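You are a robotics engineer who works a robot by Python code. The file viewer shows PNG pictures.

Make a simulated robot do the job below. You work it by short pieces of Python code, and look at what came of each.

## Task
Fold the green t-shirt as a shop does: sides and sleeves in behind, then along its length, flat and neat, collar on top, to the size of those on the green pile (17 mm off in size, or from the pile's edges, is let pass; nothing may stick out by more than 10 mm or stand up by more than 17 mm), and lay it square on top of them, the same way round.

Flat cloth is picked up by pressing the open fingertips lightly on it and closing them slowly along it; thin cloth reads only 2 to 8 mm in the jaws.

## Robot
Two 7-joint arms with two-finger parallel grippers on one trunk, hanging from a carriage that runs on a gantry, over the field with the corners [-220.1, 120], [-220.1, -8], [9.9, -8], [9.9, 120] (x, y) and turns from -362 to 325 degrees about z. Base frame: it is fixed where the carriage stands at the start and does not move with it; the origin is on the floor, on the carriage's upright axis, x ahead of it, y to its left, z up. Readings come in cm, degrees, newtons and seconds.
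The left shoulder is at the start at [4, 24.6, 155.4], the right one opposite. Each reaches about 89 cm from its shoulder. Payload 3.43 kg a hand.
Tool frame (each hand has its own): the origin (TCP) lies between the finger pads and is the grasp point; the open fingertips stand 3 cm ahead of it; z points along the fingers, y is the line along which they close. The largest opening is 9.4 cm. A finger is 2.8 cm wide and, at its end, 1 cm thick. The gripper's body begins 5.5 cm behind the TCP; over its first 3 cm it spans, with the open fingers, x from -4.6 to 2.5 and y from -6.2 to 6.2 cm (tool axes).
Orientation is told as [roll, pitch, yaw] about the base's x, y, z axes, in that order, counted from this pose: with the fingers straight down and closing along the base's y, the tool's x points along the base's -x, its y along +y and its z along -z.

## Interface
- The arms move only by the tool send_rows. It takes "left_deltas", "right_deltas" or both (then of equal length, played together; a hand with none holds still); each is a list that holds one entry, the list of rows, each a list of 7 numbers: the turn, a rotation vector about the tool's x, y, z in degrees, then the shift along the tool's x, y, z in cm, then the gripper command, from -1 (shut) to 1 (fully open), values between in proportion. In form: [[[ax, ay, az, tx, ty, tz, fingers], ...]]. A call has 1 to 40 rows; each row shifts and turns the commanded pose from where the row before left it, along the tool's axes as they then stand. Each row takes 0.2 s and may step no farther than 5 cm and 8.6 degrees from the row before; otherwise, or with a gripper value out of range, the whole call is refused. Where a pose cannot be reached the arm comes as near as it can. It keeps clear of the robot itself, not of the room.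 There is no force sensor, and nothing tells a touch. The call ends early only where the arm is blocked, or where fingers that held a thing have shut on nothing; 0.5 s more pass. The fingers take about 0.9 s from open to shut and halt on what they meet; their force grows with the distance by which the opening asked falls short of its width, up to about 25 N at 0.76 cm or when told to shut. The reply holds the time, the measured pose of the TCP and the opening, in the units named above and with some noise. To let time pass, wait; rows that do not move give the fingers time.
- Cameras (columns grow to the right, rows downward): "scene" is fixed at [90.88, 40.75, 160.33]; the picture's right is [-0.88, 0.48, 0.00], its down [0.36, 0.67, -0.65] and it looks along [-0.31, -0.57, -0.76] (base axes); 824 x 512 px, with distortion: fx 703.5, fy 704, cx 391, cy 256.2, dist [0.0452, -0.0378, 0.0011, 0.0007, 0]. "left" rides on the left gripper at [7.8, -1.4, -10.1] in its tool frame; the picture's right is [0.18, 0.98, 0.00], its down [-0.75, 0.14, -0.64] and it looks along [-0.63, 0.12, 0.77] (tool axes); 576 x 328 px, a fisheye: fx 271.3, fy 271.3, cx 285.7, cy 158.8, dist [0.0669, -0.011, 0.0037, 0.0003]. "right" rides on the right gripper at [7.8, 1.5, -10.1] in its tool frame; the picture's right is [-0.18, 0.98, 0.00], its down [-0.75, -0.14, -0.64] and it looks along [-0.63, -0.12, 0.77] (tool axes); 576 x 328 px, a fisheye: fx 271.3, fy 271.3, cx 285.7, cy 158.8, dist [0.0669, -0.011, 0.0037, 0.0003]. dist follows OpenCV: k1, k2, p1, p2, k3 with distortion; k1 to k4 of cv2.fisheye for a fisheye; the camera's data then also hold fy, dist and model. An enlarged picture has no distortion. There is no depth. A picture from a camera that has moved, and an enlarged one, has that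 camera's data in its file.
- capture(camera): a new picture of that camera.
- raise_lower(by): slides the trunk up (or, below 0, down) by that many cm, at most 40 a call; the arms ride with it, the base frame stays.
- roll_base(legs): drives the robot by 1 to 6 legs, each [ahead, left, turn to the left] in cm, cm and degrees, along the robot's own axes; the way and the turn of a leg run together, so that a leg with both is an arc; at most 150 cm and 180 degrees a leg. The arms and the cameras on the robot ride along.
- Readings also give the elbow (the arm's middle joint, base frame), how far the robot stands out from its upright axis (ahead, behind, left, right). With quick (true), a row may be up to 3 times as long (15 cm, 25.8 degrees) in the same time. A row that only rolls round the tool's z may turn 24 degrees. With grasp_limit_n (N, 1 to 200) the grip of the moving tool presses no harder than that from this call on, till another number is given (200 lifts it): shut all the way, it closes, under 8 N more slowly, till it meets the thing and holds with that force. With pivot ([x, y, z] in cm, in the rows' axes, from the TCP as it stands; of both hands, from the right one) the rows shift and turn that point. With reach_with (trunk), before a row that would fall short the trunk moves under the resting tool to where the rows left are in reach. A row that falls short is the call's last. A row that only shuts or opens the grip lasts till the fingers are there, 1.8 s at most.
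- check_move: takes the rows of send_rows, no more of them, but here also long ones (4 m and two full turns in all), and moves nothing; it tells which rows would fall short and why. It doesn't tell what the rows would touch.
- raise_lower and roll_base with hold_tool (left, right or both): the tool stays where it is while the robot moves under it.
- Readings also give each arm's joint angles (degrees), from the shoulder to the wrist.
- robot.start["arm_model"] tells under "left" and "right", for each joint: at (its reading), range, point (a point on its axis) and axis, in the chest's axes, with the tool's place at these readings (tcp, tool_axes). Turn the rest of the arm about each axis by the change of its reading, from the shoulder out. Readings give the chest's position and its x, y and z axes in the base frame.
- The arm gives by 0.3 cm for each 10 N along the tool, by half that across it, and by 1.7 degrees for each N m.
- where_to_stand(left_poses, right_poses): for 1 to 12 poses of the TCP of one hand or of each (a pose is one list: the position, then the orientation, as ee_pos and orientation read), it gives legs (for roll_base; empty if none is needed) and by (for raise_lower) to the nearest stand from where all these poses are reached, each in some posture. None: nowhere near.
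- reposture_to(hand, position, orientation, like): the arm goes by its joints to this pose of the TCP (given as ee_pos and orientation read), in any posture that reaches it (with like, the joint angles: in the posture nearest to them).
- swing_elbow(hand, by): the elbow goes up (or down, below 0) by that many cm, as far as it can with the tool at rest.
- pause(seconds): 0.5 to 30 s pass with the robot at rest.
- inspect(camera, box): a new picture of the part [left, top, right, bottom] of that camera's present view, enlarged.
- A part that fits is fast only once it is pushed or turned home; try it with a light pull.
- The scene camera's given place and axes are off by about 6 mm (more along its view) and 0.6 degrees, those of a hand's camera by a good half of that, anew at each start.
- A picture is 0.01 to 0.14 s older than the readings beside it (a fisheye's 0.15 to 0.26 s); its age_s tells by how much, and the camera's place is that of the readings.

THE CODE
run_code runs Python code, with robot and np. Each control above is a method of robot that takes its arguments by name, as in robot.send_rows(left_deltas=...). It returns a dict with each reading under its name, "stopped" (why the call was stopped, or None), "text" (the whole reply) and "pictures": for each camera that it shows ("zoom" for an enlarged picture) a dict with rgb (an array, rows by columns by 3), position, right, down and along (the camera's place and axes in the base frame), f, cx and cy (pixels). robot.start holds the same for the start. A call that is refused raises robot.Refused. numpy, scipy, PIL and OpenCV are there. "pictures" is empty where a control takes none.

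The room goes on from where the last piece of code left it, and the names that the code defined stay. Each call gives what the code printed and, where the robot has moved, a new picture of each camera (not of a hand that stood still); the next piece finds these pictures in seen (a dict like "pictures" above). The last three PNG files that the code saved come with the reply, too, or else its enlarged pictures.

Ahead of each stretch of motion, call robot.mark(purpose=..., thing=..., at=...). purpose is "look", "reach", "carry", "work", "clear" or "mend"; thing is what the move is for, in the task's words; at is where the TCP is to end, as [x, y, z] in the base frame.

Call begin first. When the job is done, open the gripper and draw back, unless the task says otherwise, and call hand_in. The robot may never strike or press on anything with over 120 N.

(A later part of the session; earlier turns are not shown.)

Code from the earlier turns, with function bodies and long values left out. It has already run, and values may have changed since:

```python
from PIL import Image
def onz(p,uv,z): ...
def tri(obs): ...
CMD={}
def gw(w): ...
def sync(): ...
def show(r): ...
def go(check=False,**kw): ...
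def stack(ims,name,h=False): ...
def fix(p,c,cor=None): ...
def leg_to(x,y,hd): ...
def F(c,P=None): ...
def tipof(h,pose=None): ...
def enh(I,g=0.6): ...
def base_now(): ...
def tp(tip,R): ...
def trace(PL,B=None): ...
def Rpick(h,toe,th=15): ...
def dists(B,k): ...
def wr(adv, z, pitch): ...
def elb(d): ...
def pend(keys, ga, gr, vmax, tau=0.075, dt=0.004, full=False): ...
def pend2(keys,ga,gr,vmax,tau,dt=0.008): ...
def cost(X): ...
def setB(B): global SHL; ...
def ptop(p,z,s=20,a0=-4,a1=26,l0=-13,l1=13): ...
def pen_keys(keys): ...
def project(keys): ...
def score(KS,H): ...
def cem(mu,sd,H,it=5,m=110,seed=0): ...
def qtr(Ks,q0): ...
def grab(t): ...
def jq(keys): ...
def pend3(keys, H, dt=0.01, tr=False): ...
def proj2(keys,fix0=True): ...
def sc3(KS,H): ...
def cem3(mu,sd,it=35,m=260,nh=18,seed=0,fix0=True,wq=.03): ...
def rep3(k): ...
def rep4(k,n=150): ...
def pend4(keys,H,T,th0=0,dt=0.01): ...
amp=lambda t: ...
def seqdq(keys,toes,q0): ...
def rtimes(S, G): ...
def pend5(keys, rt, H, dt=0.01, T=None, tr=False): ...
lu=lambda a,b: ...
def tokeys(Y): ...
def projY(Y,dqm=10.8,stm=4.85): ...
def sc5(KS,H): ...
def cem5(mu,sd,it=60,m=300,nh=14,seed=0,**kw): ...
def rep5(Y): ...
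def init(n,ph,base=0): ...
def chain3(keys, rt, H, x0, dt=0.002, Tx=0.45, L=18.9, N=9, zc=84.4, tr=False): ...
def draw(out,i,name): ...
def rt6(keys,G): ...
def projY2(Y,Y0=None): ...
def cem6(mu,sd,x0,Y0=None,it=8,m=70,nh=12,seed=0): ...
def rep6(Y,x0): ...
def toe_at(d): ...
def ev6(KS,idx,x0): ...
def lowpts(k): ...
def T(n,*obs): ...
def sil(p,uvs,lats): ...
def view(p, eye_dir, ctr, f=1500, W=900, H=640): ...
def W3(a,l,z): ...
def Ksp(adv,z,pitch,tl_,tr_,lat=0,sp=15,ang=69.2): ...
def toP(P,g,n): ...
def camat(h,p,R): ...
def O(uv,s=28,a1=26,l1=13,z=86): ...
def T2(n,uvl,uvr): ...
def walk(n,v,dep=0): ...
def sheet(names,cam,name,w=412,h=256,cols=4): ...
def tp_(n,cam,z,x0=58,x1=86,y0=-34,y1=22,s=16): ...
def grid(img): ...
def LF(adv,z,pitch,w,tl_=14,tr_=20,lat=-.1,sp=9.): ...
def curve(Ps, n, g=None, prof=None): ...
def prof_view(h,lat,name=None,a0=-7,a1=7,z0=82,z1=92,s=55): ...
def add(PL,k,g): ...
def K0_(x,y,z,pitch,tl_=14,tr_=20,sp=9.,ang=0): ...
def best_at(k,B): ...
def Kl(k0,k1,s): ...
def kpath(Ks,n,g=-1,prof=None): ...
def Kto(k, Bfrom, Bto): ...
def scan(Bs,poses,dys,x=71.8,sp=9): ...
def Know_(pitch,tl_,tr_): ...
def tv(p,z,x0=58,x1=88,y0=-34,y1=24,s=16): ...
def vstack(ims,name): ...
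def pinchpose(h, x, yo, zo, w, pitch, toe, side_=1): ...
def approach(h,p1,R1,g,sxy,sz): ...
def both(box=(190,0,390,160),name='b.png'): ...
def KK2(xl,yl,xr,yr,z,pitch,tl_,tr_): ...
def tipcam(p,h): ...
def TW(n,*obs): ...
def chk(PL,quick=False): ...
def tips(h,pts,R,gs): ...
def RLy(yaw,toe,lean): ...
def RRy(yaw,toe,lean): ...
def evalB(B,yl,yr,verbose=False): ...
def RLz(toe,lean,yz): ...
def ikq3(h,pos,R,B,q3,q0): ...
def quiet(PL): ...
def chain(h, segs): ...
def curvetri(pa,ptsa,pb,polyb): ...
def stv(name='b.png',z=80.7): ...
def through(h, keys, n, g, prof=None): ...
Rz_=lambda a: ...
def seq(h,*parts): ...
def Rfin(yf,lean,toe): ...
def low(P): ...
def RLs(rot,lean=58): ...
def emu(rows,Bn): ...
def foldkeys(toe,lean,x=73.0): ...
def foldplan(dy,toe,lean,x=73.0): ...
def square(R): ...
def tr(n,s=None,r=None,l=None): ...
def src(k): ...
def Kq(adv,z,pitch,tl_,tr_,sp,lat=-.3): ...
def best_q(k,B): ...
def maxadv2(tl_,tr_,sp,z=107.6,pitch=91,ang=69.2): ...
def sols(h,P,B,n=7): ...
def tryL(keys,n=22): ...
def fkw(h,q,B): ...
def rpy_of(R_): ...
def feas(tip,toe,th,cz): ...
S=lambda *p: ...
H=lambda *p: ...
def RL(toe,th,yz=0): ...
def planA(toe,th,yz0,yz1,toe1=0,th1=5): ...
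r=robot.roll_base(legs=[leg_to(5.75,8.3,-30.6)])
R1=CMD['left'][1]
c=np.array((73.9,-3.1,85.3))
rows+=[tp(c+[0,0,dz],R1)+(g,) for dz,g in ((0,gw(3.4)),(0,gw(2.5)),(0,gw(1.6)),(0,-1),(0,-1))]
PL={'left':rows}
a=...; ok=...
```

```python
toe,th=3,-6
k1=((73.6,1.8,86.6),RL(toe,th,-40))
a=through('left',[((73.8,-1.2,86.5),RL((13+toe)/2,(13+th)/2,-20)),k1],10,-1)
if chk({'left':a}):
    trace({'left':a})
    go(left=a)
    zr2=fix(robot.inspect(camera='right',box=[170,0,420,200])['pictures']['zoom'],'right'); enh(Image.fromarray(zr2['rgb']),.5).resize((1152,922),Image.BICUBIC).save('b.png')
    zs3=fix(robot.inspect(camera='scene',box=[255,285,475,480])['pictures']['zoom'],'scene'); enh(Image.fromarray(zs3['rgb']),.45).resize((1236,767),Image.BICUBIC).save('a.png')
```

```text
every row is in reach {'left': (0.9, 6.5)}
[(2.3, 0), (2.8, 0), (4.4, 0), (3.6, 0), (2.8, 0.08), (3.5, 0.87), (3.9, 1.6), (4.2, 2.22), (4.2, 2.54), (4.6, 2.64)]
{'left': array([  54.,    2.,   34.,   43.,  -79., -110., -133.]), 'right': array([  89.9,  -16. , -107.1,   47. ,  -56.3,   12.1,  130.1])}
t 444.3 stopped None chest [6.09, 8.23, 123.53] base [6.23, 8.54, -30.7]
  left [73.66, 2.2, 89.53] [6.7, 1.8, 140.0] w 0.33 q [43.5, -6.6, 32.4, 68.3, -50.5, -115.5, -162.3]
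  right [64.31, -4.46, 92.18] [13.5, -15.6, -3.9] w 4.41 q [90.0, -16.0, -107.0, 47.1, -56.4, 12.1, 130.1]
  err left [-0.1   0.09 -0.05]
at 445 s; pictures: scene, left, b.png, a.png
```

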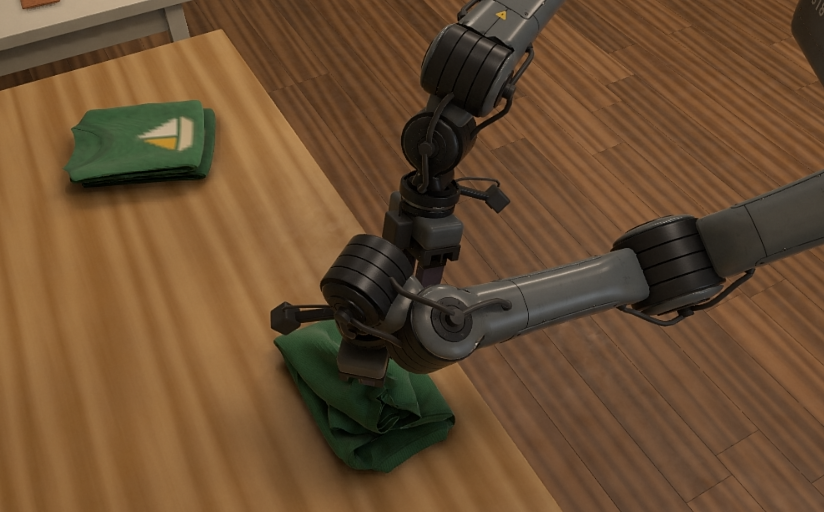

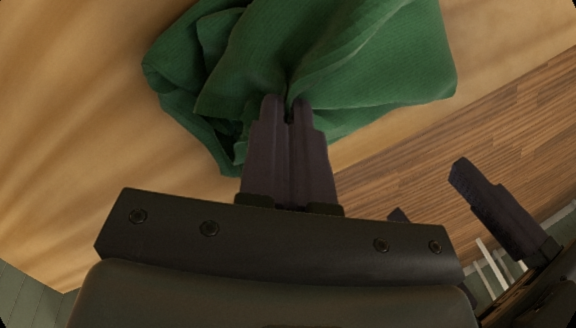

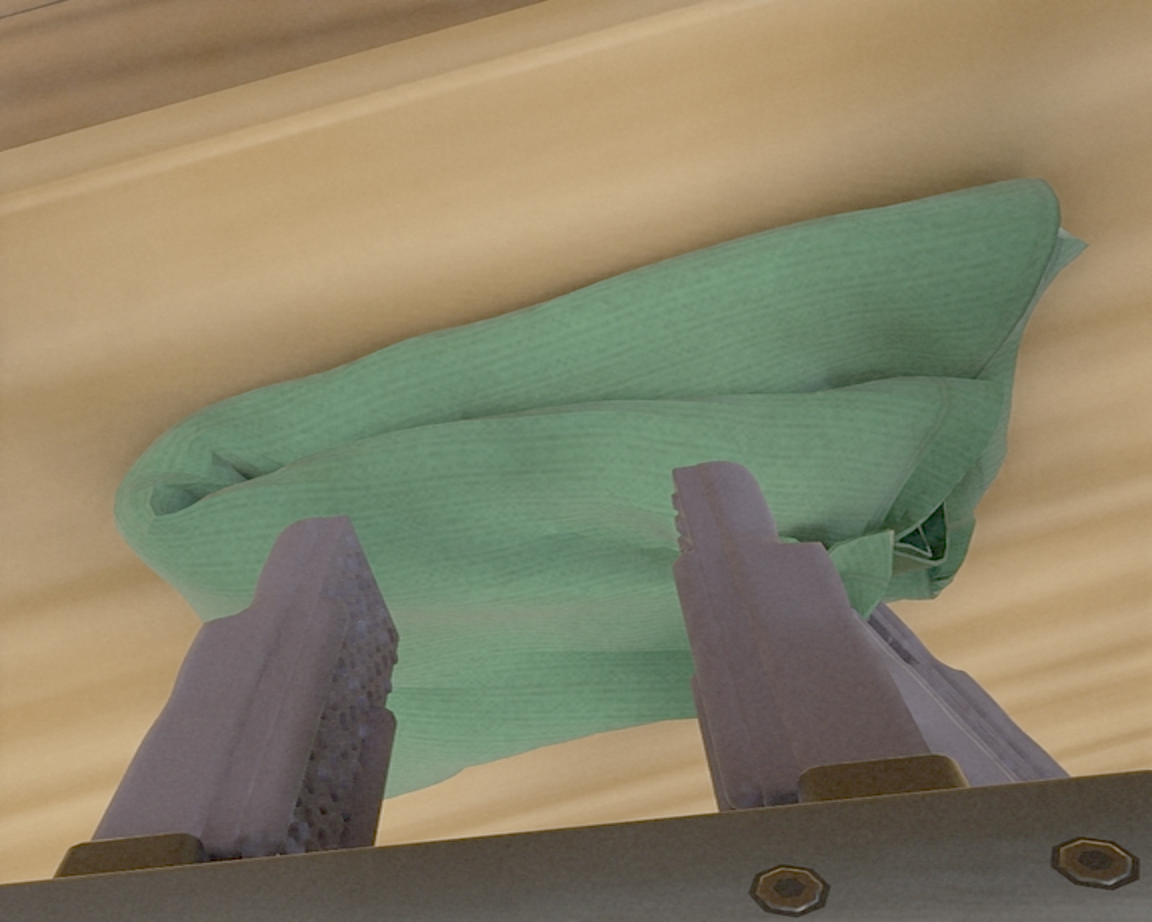

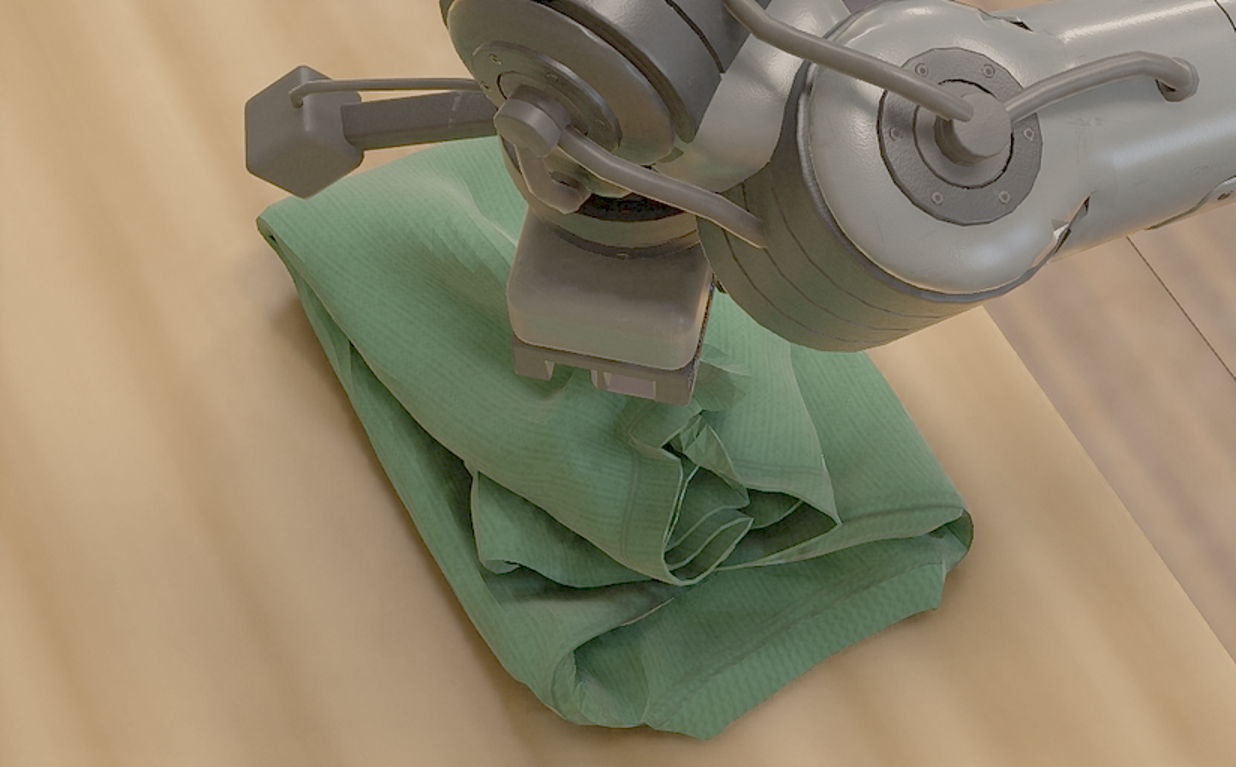

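```python
pl=fix(robot.capture(camera='left')['pictures']['left'],'left'); pr_=fix(robot.capture(camera='right')['pictures']['right'],'right')
sc=fix(robot.capture(camera='scene')['pictures']['scene'],'scene')
stack([tv(pr_,81.7,60,88,-16,16,22),tv(pl,81.7,60,88,-16,16,22)],'a.png',True)
print(onz(zr2,[(116/1152*zr2['rgb'].shape[1],500/922*zr2['rgb'].shape[0])],81.5),zr2['rgb'].shape)
print(onz(zs3,[S(258,220),S(300,197),S(400,160),S(480,140)],83.0),onz(zs3,[S(705,740),S(940,605)],80.5))
```

```text
[[ 67.42299781 -11.19493282  81.5       ]] (576, 576, 3)
[[ 81.47833987 -10.9836517   83.        ]
 [ 79.89330489 -11.14860205  83.        ]
 [ 76.34190993 -10.88647246  83.        ]
 [ 73.62061118 -10.31482255  83.        ]] [[76.57955353 11.02423411 80.5       ]
 [68.12076411 10.73548507 80.5       ]]
at 445 s; pictures: a.png
```

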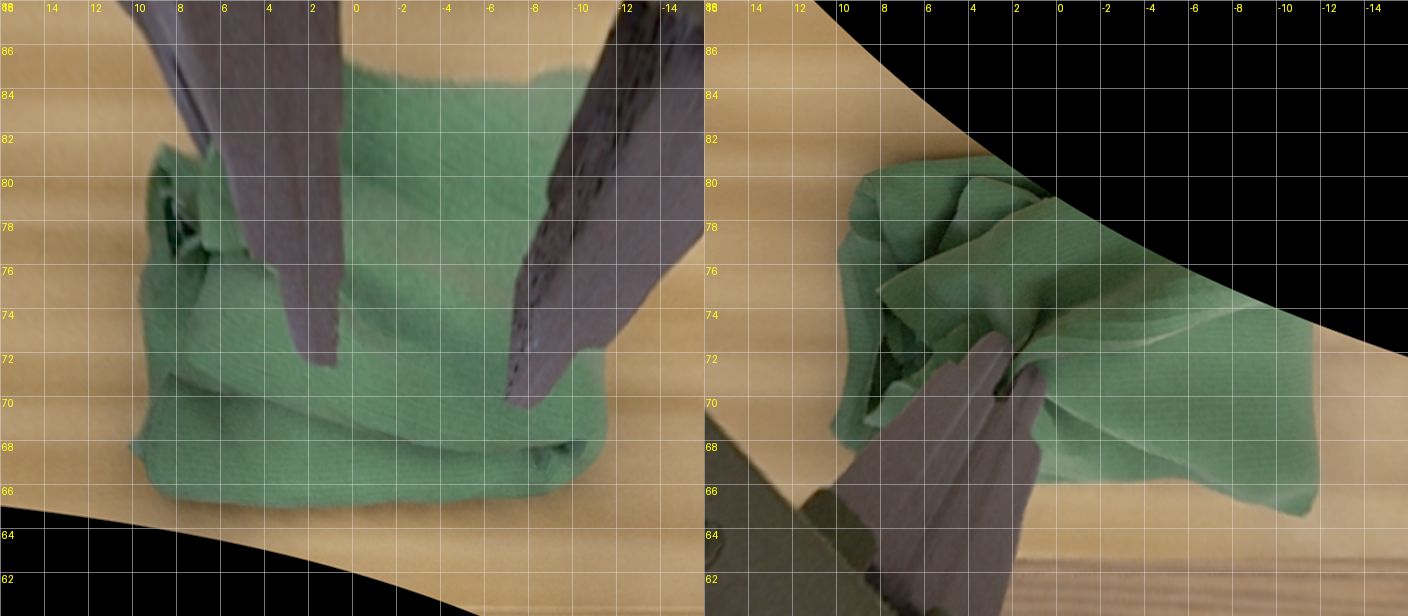

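```python
ok=False
for toe,th,toe2,th2 in ((2,-8,-8,-6),(0,-8,-12,-6),(0,-8,-16,-4)):
    R2=RL(toe,th,-42); t2=np.array((73.5,3.1,84.9))
    rows=seq('left',lambda:through('left',[(t2,R2)],4,-1),lambda:[tp(t2+[0,0,dz],R2)+(gw(w),) for dz,w in ((0,1.6),(0,3.0),(0.2,3.4))],
        lambda:through('left',[((74.2,3.0,87.3),RL((toe+toe2)/2,(th+th2)/2,-42)),((76.5,3.0,90.0),RL(toe2,th2,-42))],7,gw(3.6)))
    t=quiet({'left':rows}); print(toe,th,t)
    if 'every row' in t: ok=True; break
if ok and chk({'left':rows}):
    go(left=rows)
    zr2=fix(robot.inspect(camera='right',box=[170,0,420,200])['pictures']['zoom'],'right'); enh(Image.fromarray(zr2['rgb']),.5).resize((1000,1000),Image.BICUBIC).save('b.png')
    zl=fix(robot.inspect(camera='left',box=[150,0,450,200])['pictures']['zoom'],'left'); enh(Image.fromarray(zl['rgb']),.45).resize((zl['rgb'].shape[1]*2,zl['rgb'].shape[0]*2),Image.BICUBIC).save('c.png')
    zs3=fix(robot.inspect(camera='scene',box=[255,285,475,480])['pictures']['zoom'],'scene'); enh(Image.fromarray(zs3['rgb']),.45).resize((1236,767),Image.BICUBIC).save('a.png')
```

```text
2 -8 every row is in reach
every row is in reach {'left': (1.2, 2.4)}
t 457.2 stopped None chest [6.09, 8.24, 123.53] base [6.23, 8.54, -30.7]
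  left [76.04, 3.42, 92.91] [-0.7, 9.8, 138.5] w 3.42 q [42.5, -4.5, 28.9, 74.8, -54.6, -111.7, -161.0]
  right [64.31, -4.45, 92.18] [13.5, -15.6, -3.9] w 4.41 q [90.0, -16.0, -107.0, 47.1, -56.3, 12.1, 130.1]
  err left [-0.04  0.11 -0.04]
at 457 s; pictures: scene, left, b.png, c.png, a.png
```

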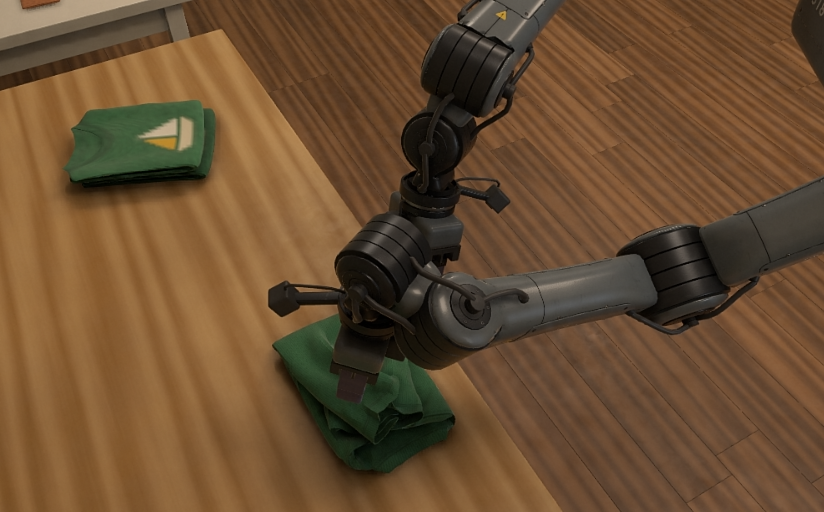

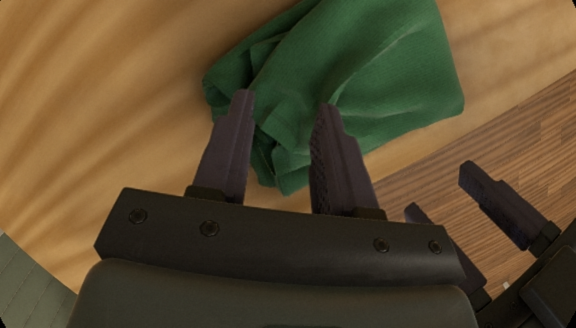

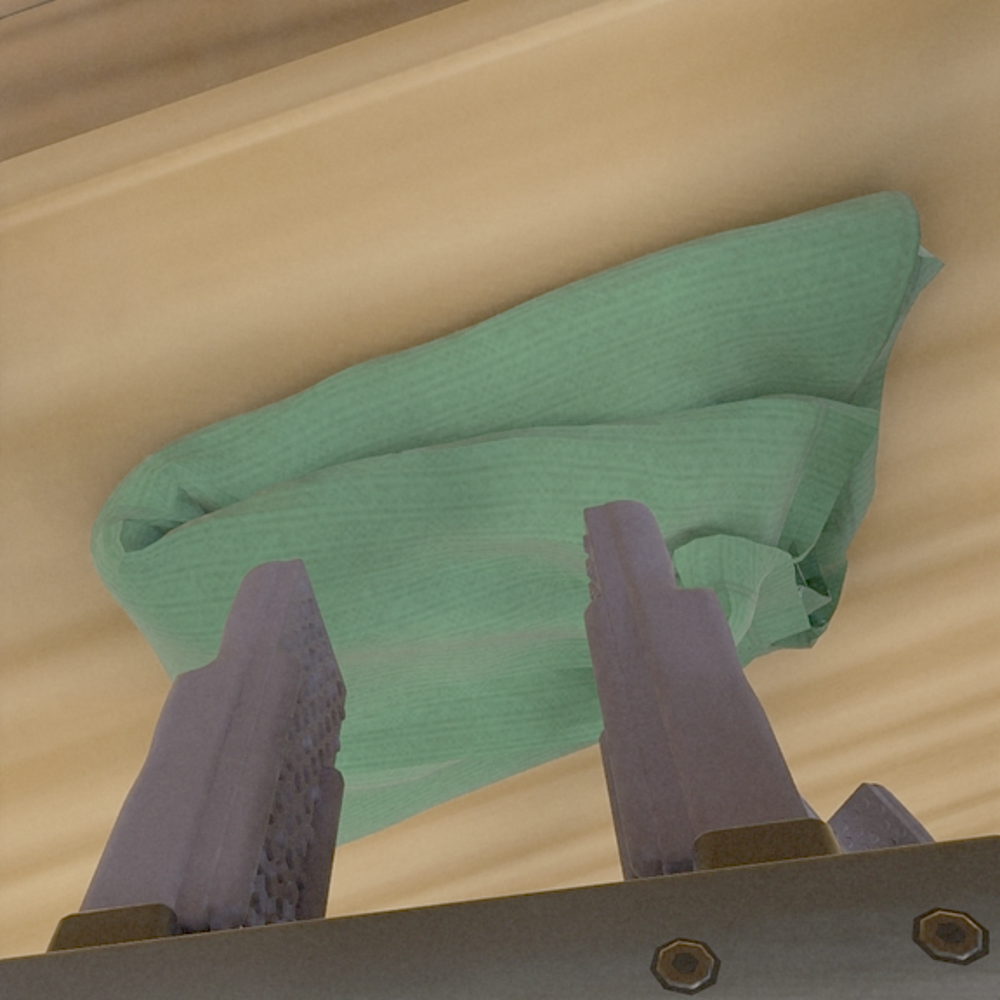

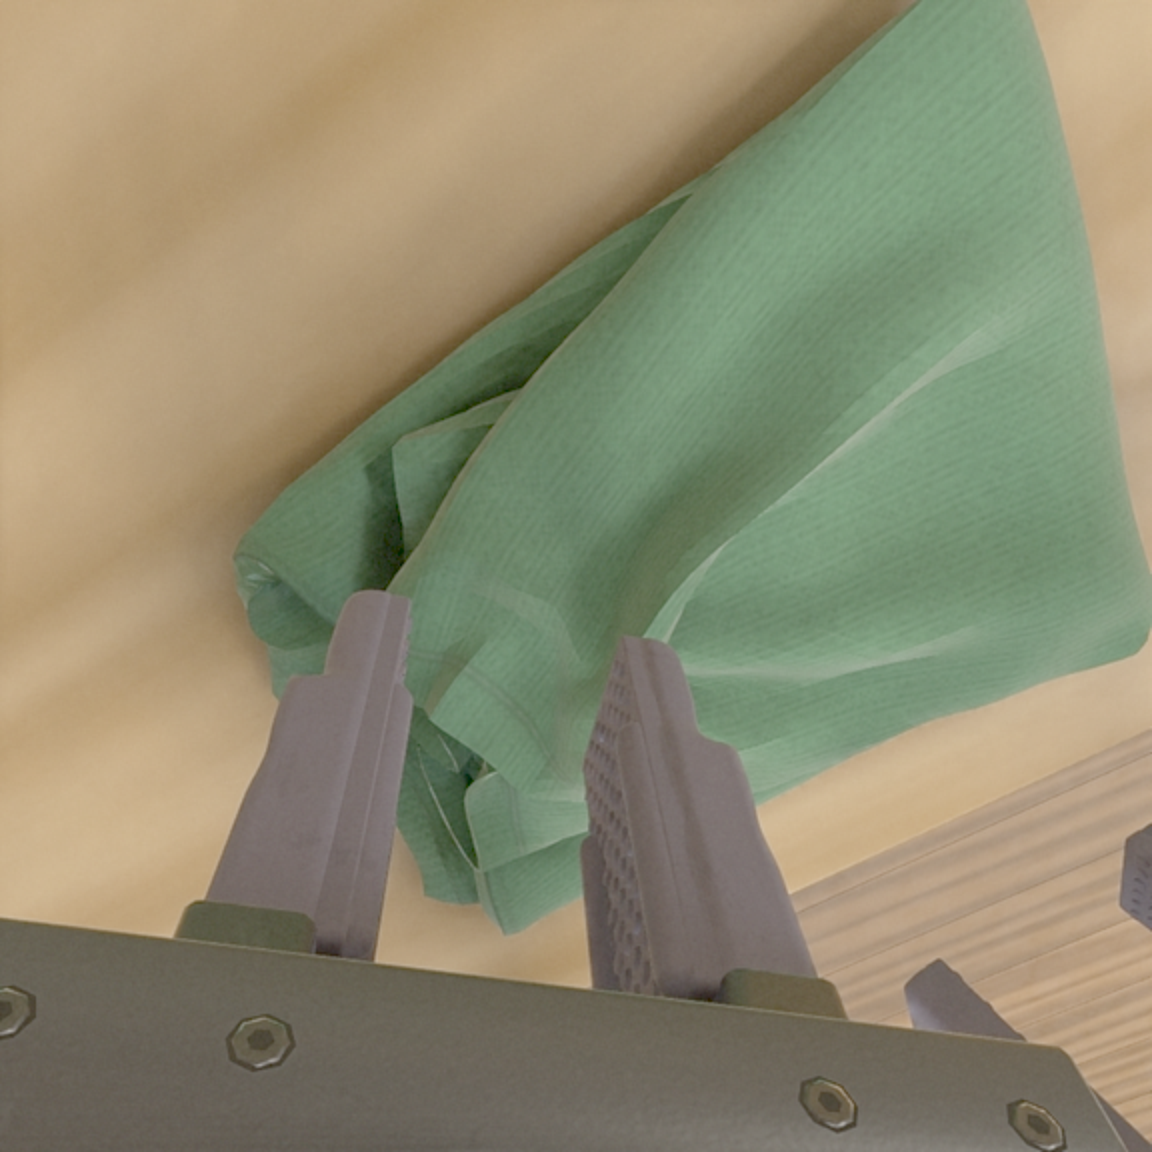

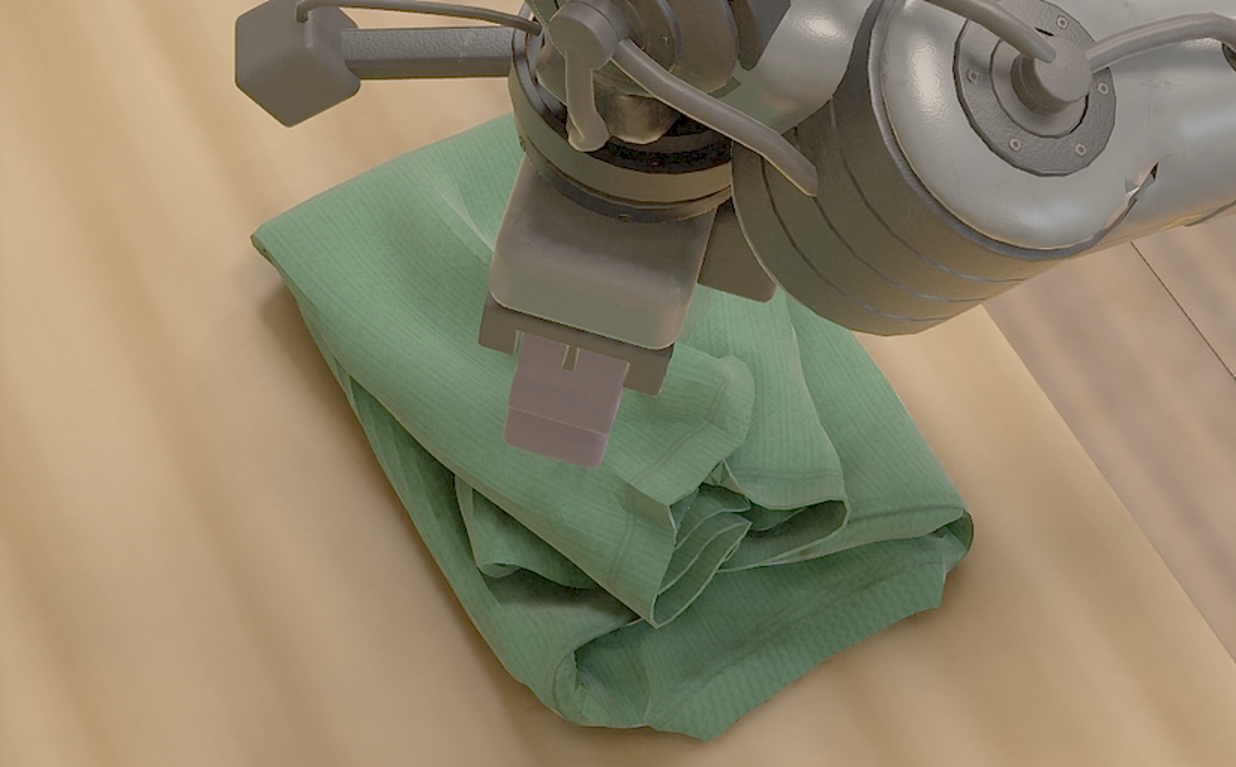

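```python
print(zl['position'],zr2['position'])
print('far nose corner',tri([(zs3,S(252,238)),(zl,H(1000,-60))]))
for z in (81.5,82,82.5,83): print(z,onz(zl,[H(1025,5),H(1075,190),H(1105,380),H(1125,490),H(1150,590),H(1143,648)],z)[:,:2].round(1).tolist())
for z in (82,83): print('scene',z,onz(zs3,[S(252,238),S(300,205),S(400,157),S(510,117)],z)[:,:2].round(1).tolist())
k=576/1000
for z in (81,81.5,82): print('right',z,onz(zr2,[np.array(p)*k for p in [(90,545),(100,505),(110,590),(170,672)]],z)[:,:2].round(1).tolist())
print('near nose corner',tri([(zr2,np.array((125,550))*k),(zl,H(1140,652))]))
pl=fix(robot.capture(camera='left')['pictures']['left'],'left'); pr_=fix(robot.capture(camera='right')['pictures']['right'],'right')
stack([tv(pr_,81.7,60,88,-16,16,22),tv(pl,82,60,88,-16,16,22)],'a.png',True)
```

```text
[ 81.13769933   0.23241046 104.34764707] [ 53.69902391  -4.74276238 100.36947943]
far nose corner (array([ 81.53, -12.54,  79.87]), [0.04, 0.04])
81.5 [[80.3, -11.9], [76.7, -12.1], [72.4, -11.9], [69.6, -11.8], [66.5, -11.9], [64.9, -11.4]]
82 [[80.3, -11.6], [76.8, -11.8], [72.6, -11.6], [69.8, -11.6], [66.8, -11.6], [65.2, -11.2]]
82.5 [[80.4, -11.4], [76.9, -11.6], [72.8, -11.4], [70.1, -11.3], [67.1, -11.4], [65.6, -10.9]]
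83 [[80.4, -11.1], [77.0, -11.3], [73.0, -11.1], [70.3, -11.0], [67.4, -11.1], [65.9, -10.7]]
scene 82 [[81.8, -11.1], [79.9, -11.5], [76.1, -11.7], [72.1, -11.3]]
scene 83 [[81.9, -10.4], [80.0, -10.9], [76.3, -11.0], [72.3, -10.7]]
right 81 [[67.8, -11.6], [66.8, -10.8], [69.3, -11.9], [72.8, -11.9]]
right 81.5 [[67.4, -11.4], [66.5, -10.7], [68.9, -11.7], [72.3, -11.7]]
right 82 [[67.0, -11.3], [66.1, -10.5], [68.5, -11.5], [71.8, -11.5]]
near nose corner (array([ 66.3 , -10.18,  83.62]), [0.07, 0.07])
at 457 s; pictures: a.png
```

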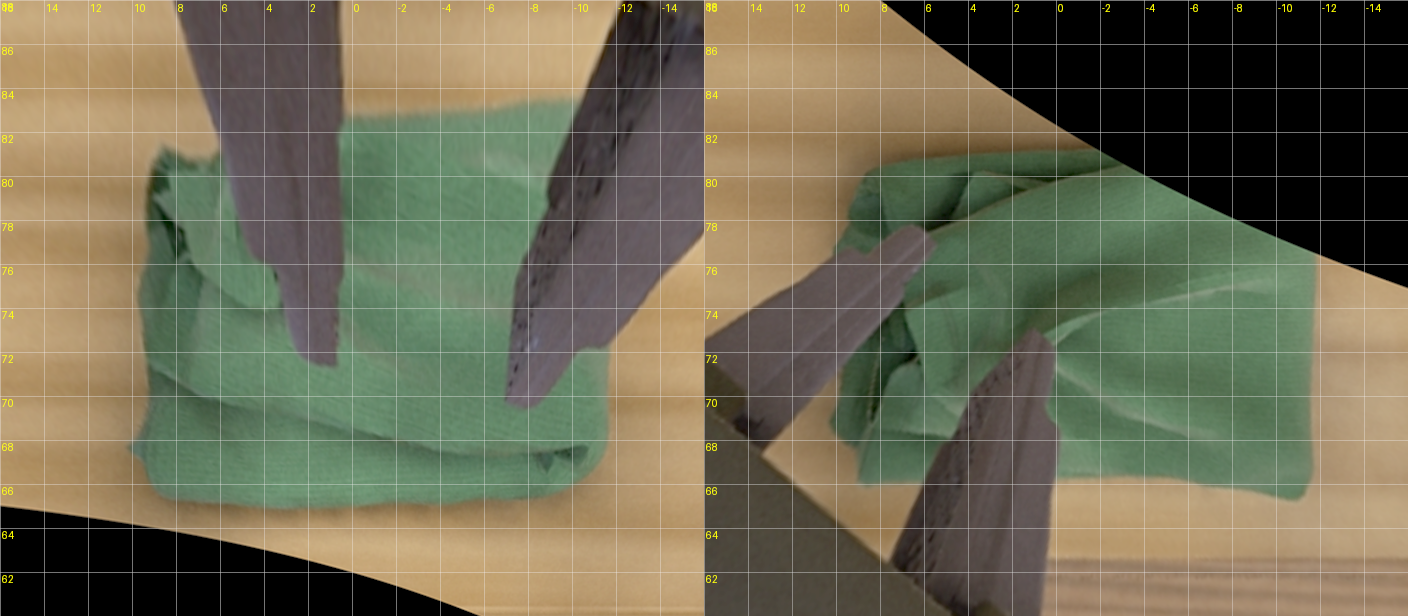

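```python
tR=tipof('right'); Rl=Rpick('left',13,13)
ok=False
for mids in ([((76.0,0.5,89.0),RL(2,-2,-25)),((75.3,-2.5,88.0),RL(9,6,-8))],[((76.5,0.0,88.5),RL(2,-4,-25)),((76.0,-3.0,87.6),RL(8,5,-8))],[((77,-0.5,88.5),RL(0,-4,-25)),((76.5,-3.3,87.4),RL(7,4,-8))]):
    rows=through('left',mids+[((tR[0]+9.5,tR[1],87.6),Rl)],14,gw(4.4))
    t=quiet({'left':rows}); print(t)
    if 'every row' in t: ok=True; break
PL={'left':rows,'right':through('right',[((tR[0],tR[1],87.85),Rpick('right',16,13))],14,gw(4.4))}
if ok and chk(PL):
    robot.mark(purpose='reach',thing='green t-shirt (its fold)',at=[79.1,-10.25,83.6])
    r=go(**PL)
    if not r['stopped']:
        B=base_now(); c=(tipof('left')+tipof('right'))/2; print(B,c)
```

```text
every row is in reach
every row is in reach {'left': (0.7, 4.7), 'right': (0.1, 0.0)}
t 460.4 stopped None chest [6.09, 8.24, 123.53] base [6.23, 8.54, -30.7]
  left [75.34, -4.41, 90.41] [-13.4, -12.8, -177.0] w 4.23 q [66.4, 0.5, 1.0, 21.4, -18.5, -106.6, -130.0]
  right [64.33, -4.46, 90.69] [13.5, -15.6, -3.9] w 4.41 q [88.3, -16.5, -107.8, 45.6, -55.4, 11.8, 129.3]
  err left [-0.02  0.1  -0.04]
  err right [-0.03  0.04  0.03]
(6.09, 8.24, -30.7, 123.53) [69.9351768 -3.854975  87.725    ]
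at 460 s; pictures: scene, right, left
```

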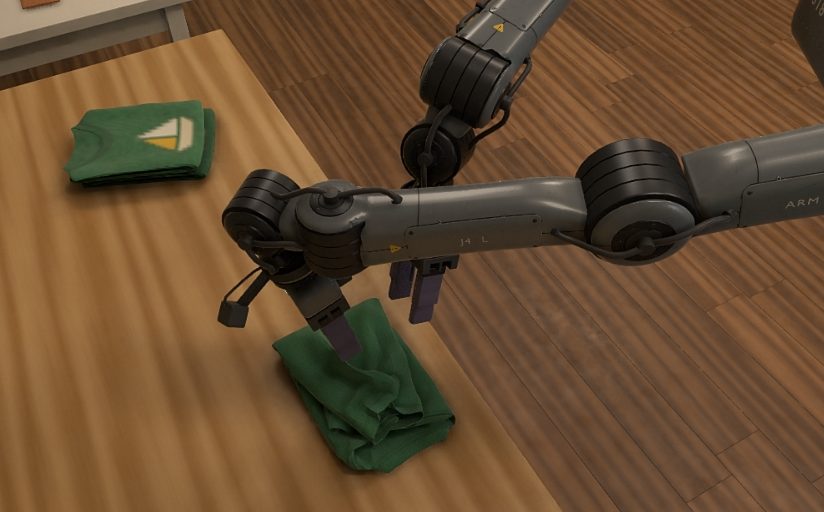

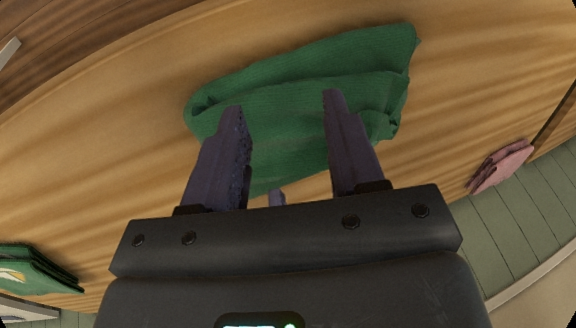

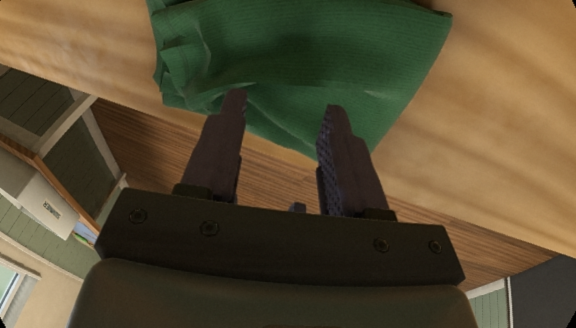

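```python
r=robot.roll_base(legs=[leg_to(9.9,1.6,-30.6)]); show(r); sync(); print(r['stopped'],tipof('left').round(2),tipof('right').round(2),base_now())
if not r['stopped']:
    r=robot.raise_lower(by=-3.2); show(r); sync(); print(r['stopped'],tipof('left').round(2),tipof('right').round(2),base_now())
za,zb=both((190,0,390,200),'a.png')
stack([tv(F('right'),81.7,60,88,-18,8,24),tv(F('left'),81.7,60,88,-18,8,24)],'b.png',True)
```

```text
t 462.0 stopped None chest [9.84, 1.68, 123.53] base [9.78, 1.75, -30.4]
  left [79.07, -10.83, 90.37] [-13.3, -12.8, -176.9] w 4.23 q [66.0, 0.5, 1.3, 22.2, -18.9, -106.9, -129.7]
  right [68.1, -10.92, 90.69] [13.5, -15.6, -3.8] w 4.41 q [88.3, -16.5, -107.8, 45.6, -55.4, 11.8, 129.3]
None [ 78.39 -10.18  87.52] [ 68.93 -10.27  87.88] (9.84, 1.68, -30.4, 123.53)
t 463.1 stopped None chest [9.89, 1.63, 120.35] base [9.79, 1.73, -30.4]
  left [79.14, -10.91, 87.25] [-13.3, -12.8, -177.0] w 4.23 q [66.1, 0.4, 1.2, 22.1, -18.7, -106.9, -129.9]
  right [68.19, -10.99, 87.51] [13.5, -15.6, -3.8] w 4.41 q [88.1, -16.6, -107.5, 45.2, -55.7, 11.6, 128.8]
None [ 78.46 -10.25  84.4 ] [ 69.02 -10.34  84.7 ] (9.89, 1.63, -30.4, 120.35)
at 463 s; pictures: scene, right, left, a.png, b.png
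```

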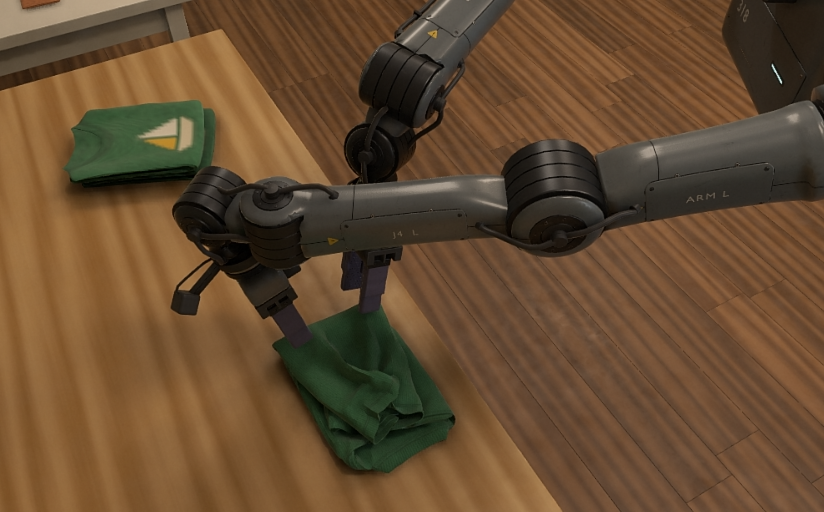

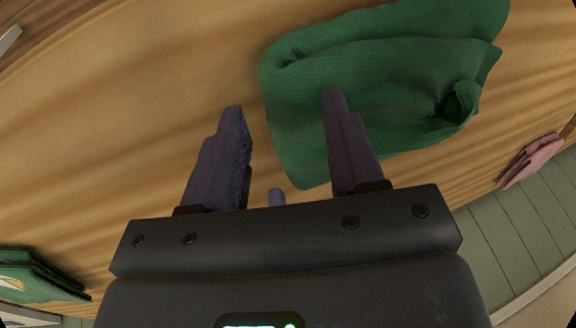

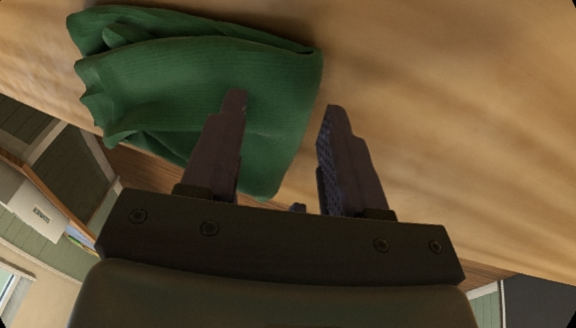

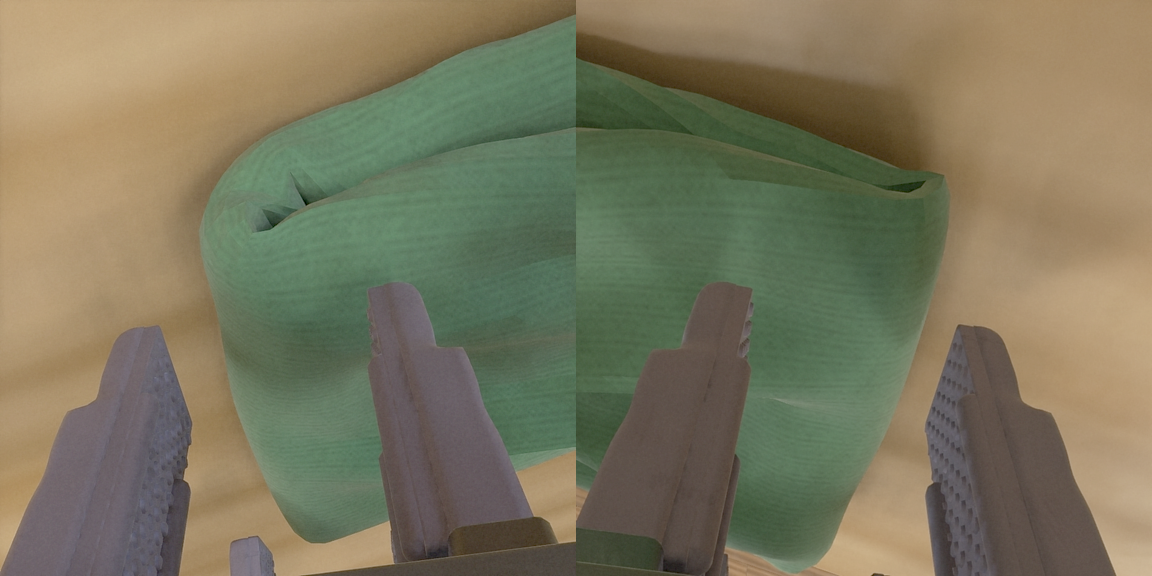

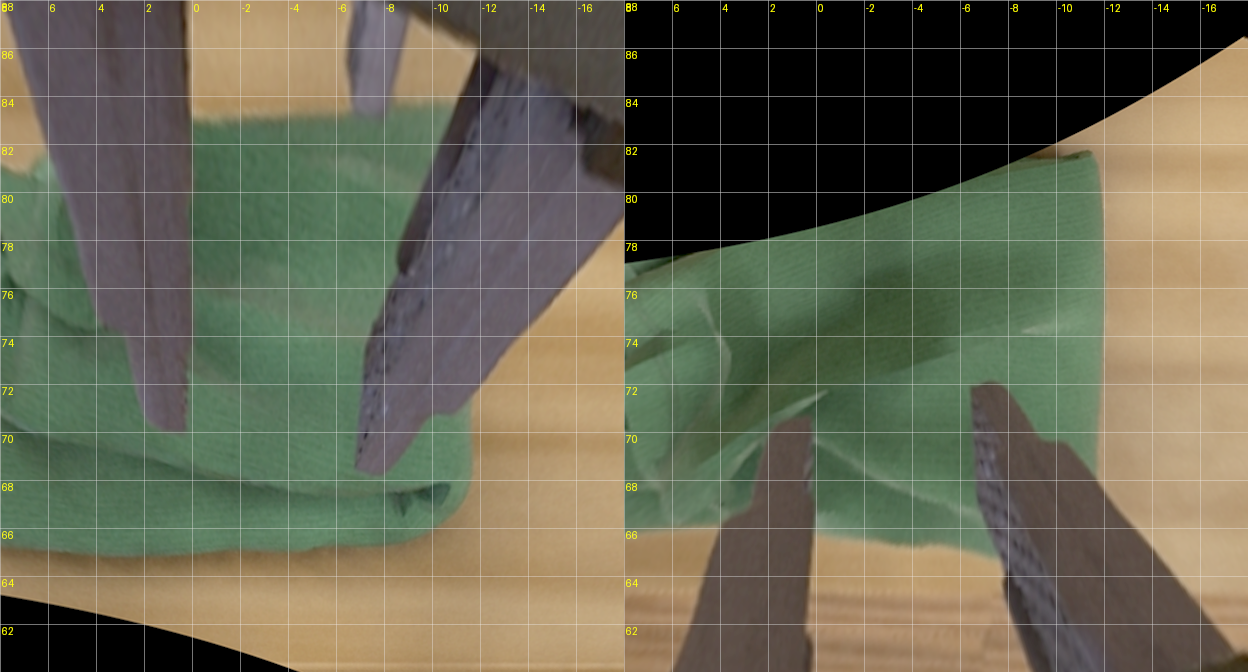

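```python
for z in (81.5,82): 
    print('R',z,onz(za,[(201,235),(215,320),(228,380),(250,450),(275,505),(305,542)],z)[:,:2].round(2).tolist())
    print('L',z,onz(zb,[(945-576,176),(948-576,230),(925-576,320),(895-576,410),(860-576,480),(830-576,550)],z)[:,:2].round(2).tolist())
print('far corner',tri([(zb,(915-576,198)),(za,(320,543))]),'near corner',tri([(za,(260,233)),(zb,(790-576,572))]))
GL=np.array((78.45,-9.7,80.75)); GRt=np.array((68.95,-9.55,81.0))
PL={'left':through('left',[(GL,Rpick('left',13,12))],8,gw(4.3)),'right':through('right',[(GRt,Rpick('right',16,12))],8,gw(4.4))}
chk(PL); trace(PL)
for h in PL:
    p,R_=PL[h][-1][:2]; print(h,[ (p+R_@np.array([x,y,3])).round(2).tolist() for x in (-1.4,1.4) for y in (-3.2,-2.2,2.2)])
```

```text
R 81.5 [[67.6, -11.1], [70.28, -11.47], [72.69, -11.72], [76.37, -11.86], [80.3, -11.71], [84.01, -11.05]]
L 81.5 [[81.59, -11.32], [80.4, -11.76], [77.78, -11.95], [74.24, -12.0], [70.39, -11.68], [65.31, -11.44]]
R 82 [[67.24, -11.11], [69.83, -11.47], [72.16, -11.7], [75.71, -11.84], [79.5, -11.7], [83.08, -11.06]]
L 82 [[81.85, -11.33], [80.71, -11.75], [78.18, -11.94], [74.77, -11.99], [71.05, -11.68], [66.15, -11.44]]
far corner (array([ 81.74, -10.72,  82.97]), [0.2, 0.2]) near corner (array([ 66.48, -10.13,  83.65]), [0.18, 0.18])
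every row is in reach {'left': (0.6, 0.2), 'right': (0.6, 0.2)}
[(2.7, 0), (3.5, 0), (3.3, 0), (3.4, 0), (3.1, 0), (3.5, 0), (2.8, 0), (2.8, 0)]
{'left': array([  65.,    1.,   -1.,   19.,  -13., -101., -136.]), 'right': array([  85.,  -20., -112.,   41.,  -53.,   12.,  129.])}
left [[77.08, -6.64, 81.72], [77.08, -7.62, 81.52], [77.09, -11.92, 80.6], [79.81, -6.5, 81.11], [79.81, -7.48, 80.9], [79.82, -11.78, 79.98]]
right [[70.3, -12.76, 80.71], [70.3, -11.78, 80.92], [70.3, -7.48, 81.83], [67.6, -12.6, 79.96], [67.6, -11.62, 80.17], [67.6, -7.32, 81.08]]
at 463 s; pictures: scene
```

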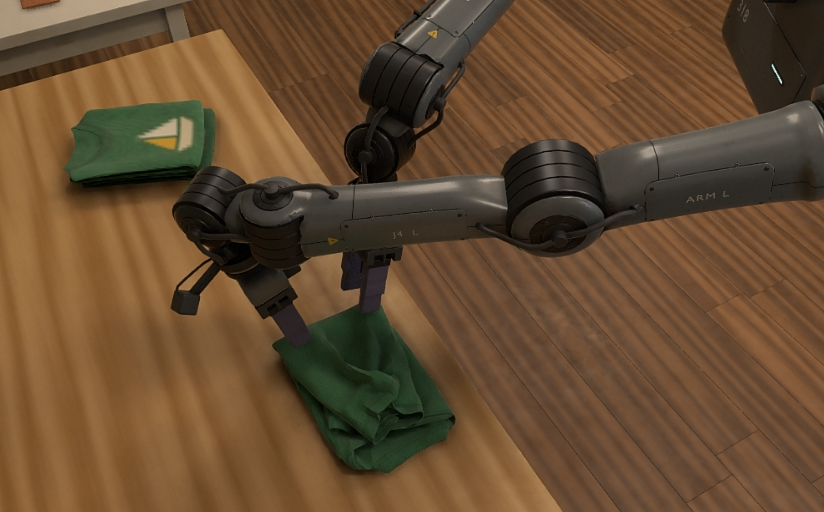

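```python
GL=np.array((78.45,-9.68,80.87)); GRt=np.array((68.95,-9.62,80.92))
PL={'left':through('left',[(GL,Rpick('left',13,12))],8,gw(4.5)),'right':through('right',[(GRt,Rpick('right',16,12))],8,gw(4.4))}
if chk(PL):
    r=go(**PL); za,zb=both((190,0,390,200),'a.png')
```

```text
every row is in reach {'left': (0.6, 0.2), 'right': (0.6, 0.2)}
t 464.9 stopped None chest [9.86, 1.64, 120.36] base [9.78, 1.74, -30.4]
  left [79.09, -10.28, 83.81] [-12.7, -12.8, -177.2] w 4.47 q [66.5, 1.0, -0.9, 15.9, -15.9, -100.3, -132.9]
  right [68.1, -10.21, 83.85] [12.4, -15.6, -3.5] w 4.41 q [84.0, -19.9, -110.0, 39.9, -53.8, 10.8, 127.1]
  err left [-0.03  0.01  0.08]
  err right [-0.02  0.01  0.11]
at 465 s; pictures: scene, right, left, a.png
```

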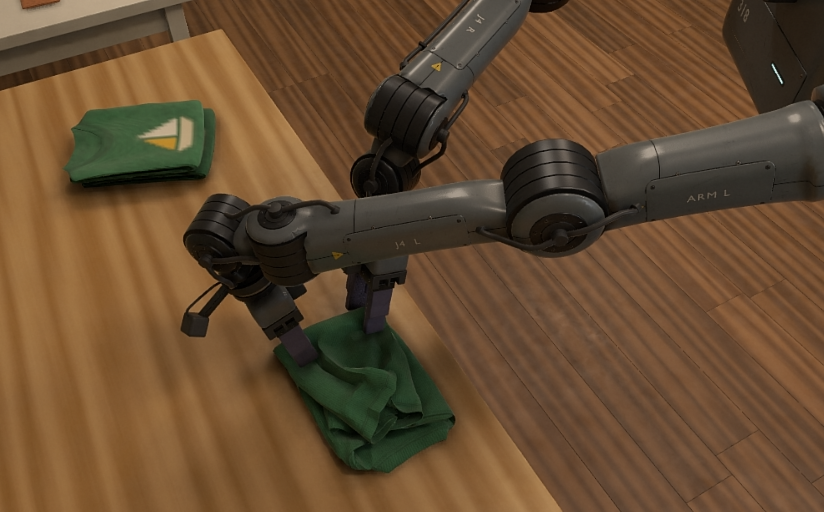

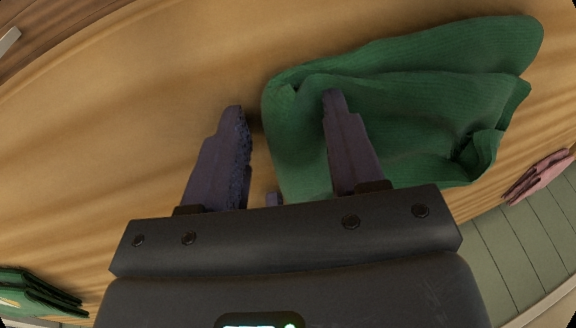

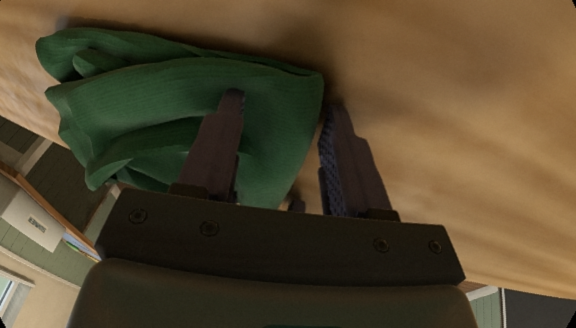

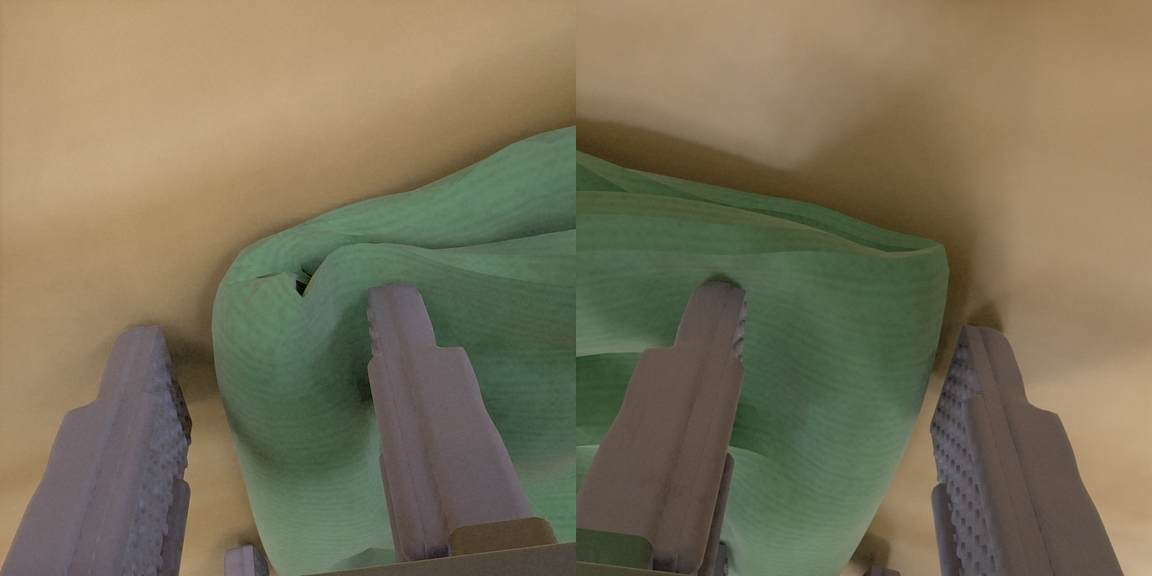

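```python
PL={}
for h in ('left','right'):
    p,R_=CMD[h]; U=np.array([0,0,1.])
    PL[h]=[(p+z*U,R_,gw(w)) for z,w in ((0,3.5),(0,2.8),(0.15,2.8),(0.15,2.2),(0.38,2.2),(0.38,1.6),(0.38,0),(0.38,0))]
r=go(**PL); za,zb=both((190,0,390,200),'a.png')
```

```text
t 473.6 stopped None chest [9.91, 1.63, 120.35] base [9.79, 1.73, -30.4]
  left [79.16, -10.24, 84.12] [-12.2, -12.5, -177.4] w 0.75 q [65.0, 1.3, 0.6, 19.4, -19.2, -102.0, -130.2]
  right [68.15, -10.19, 84.21] [12.5, -15.7, -3.4] w 0.75 q [84.4, -19.5, -109.4, 40.6, -54.1, 10.5, 127.1]
  err left [0.04 0.05 0.01]
  err right [0.03 0.03 0.09]
at 474 s; pictures: scene, right, left, a.png
```

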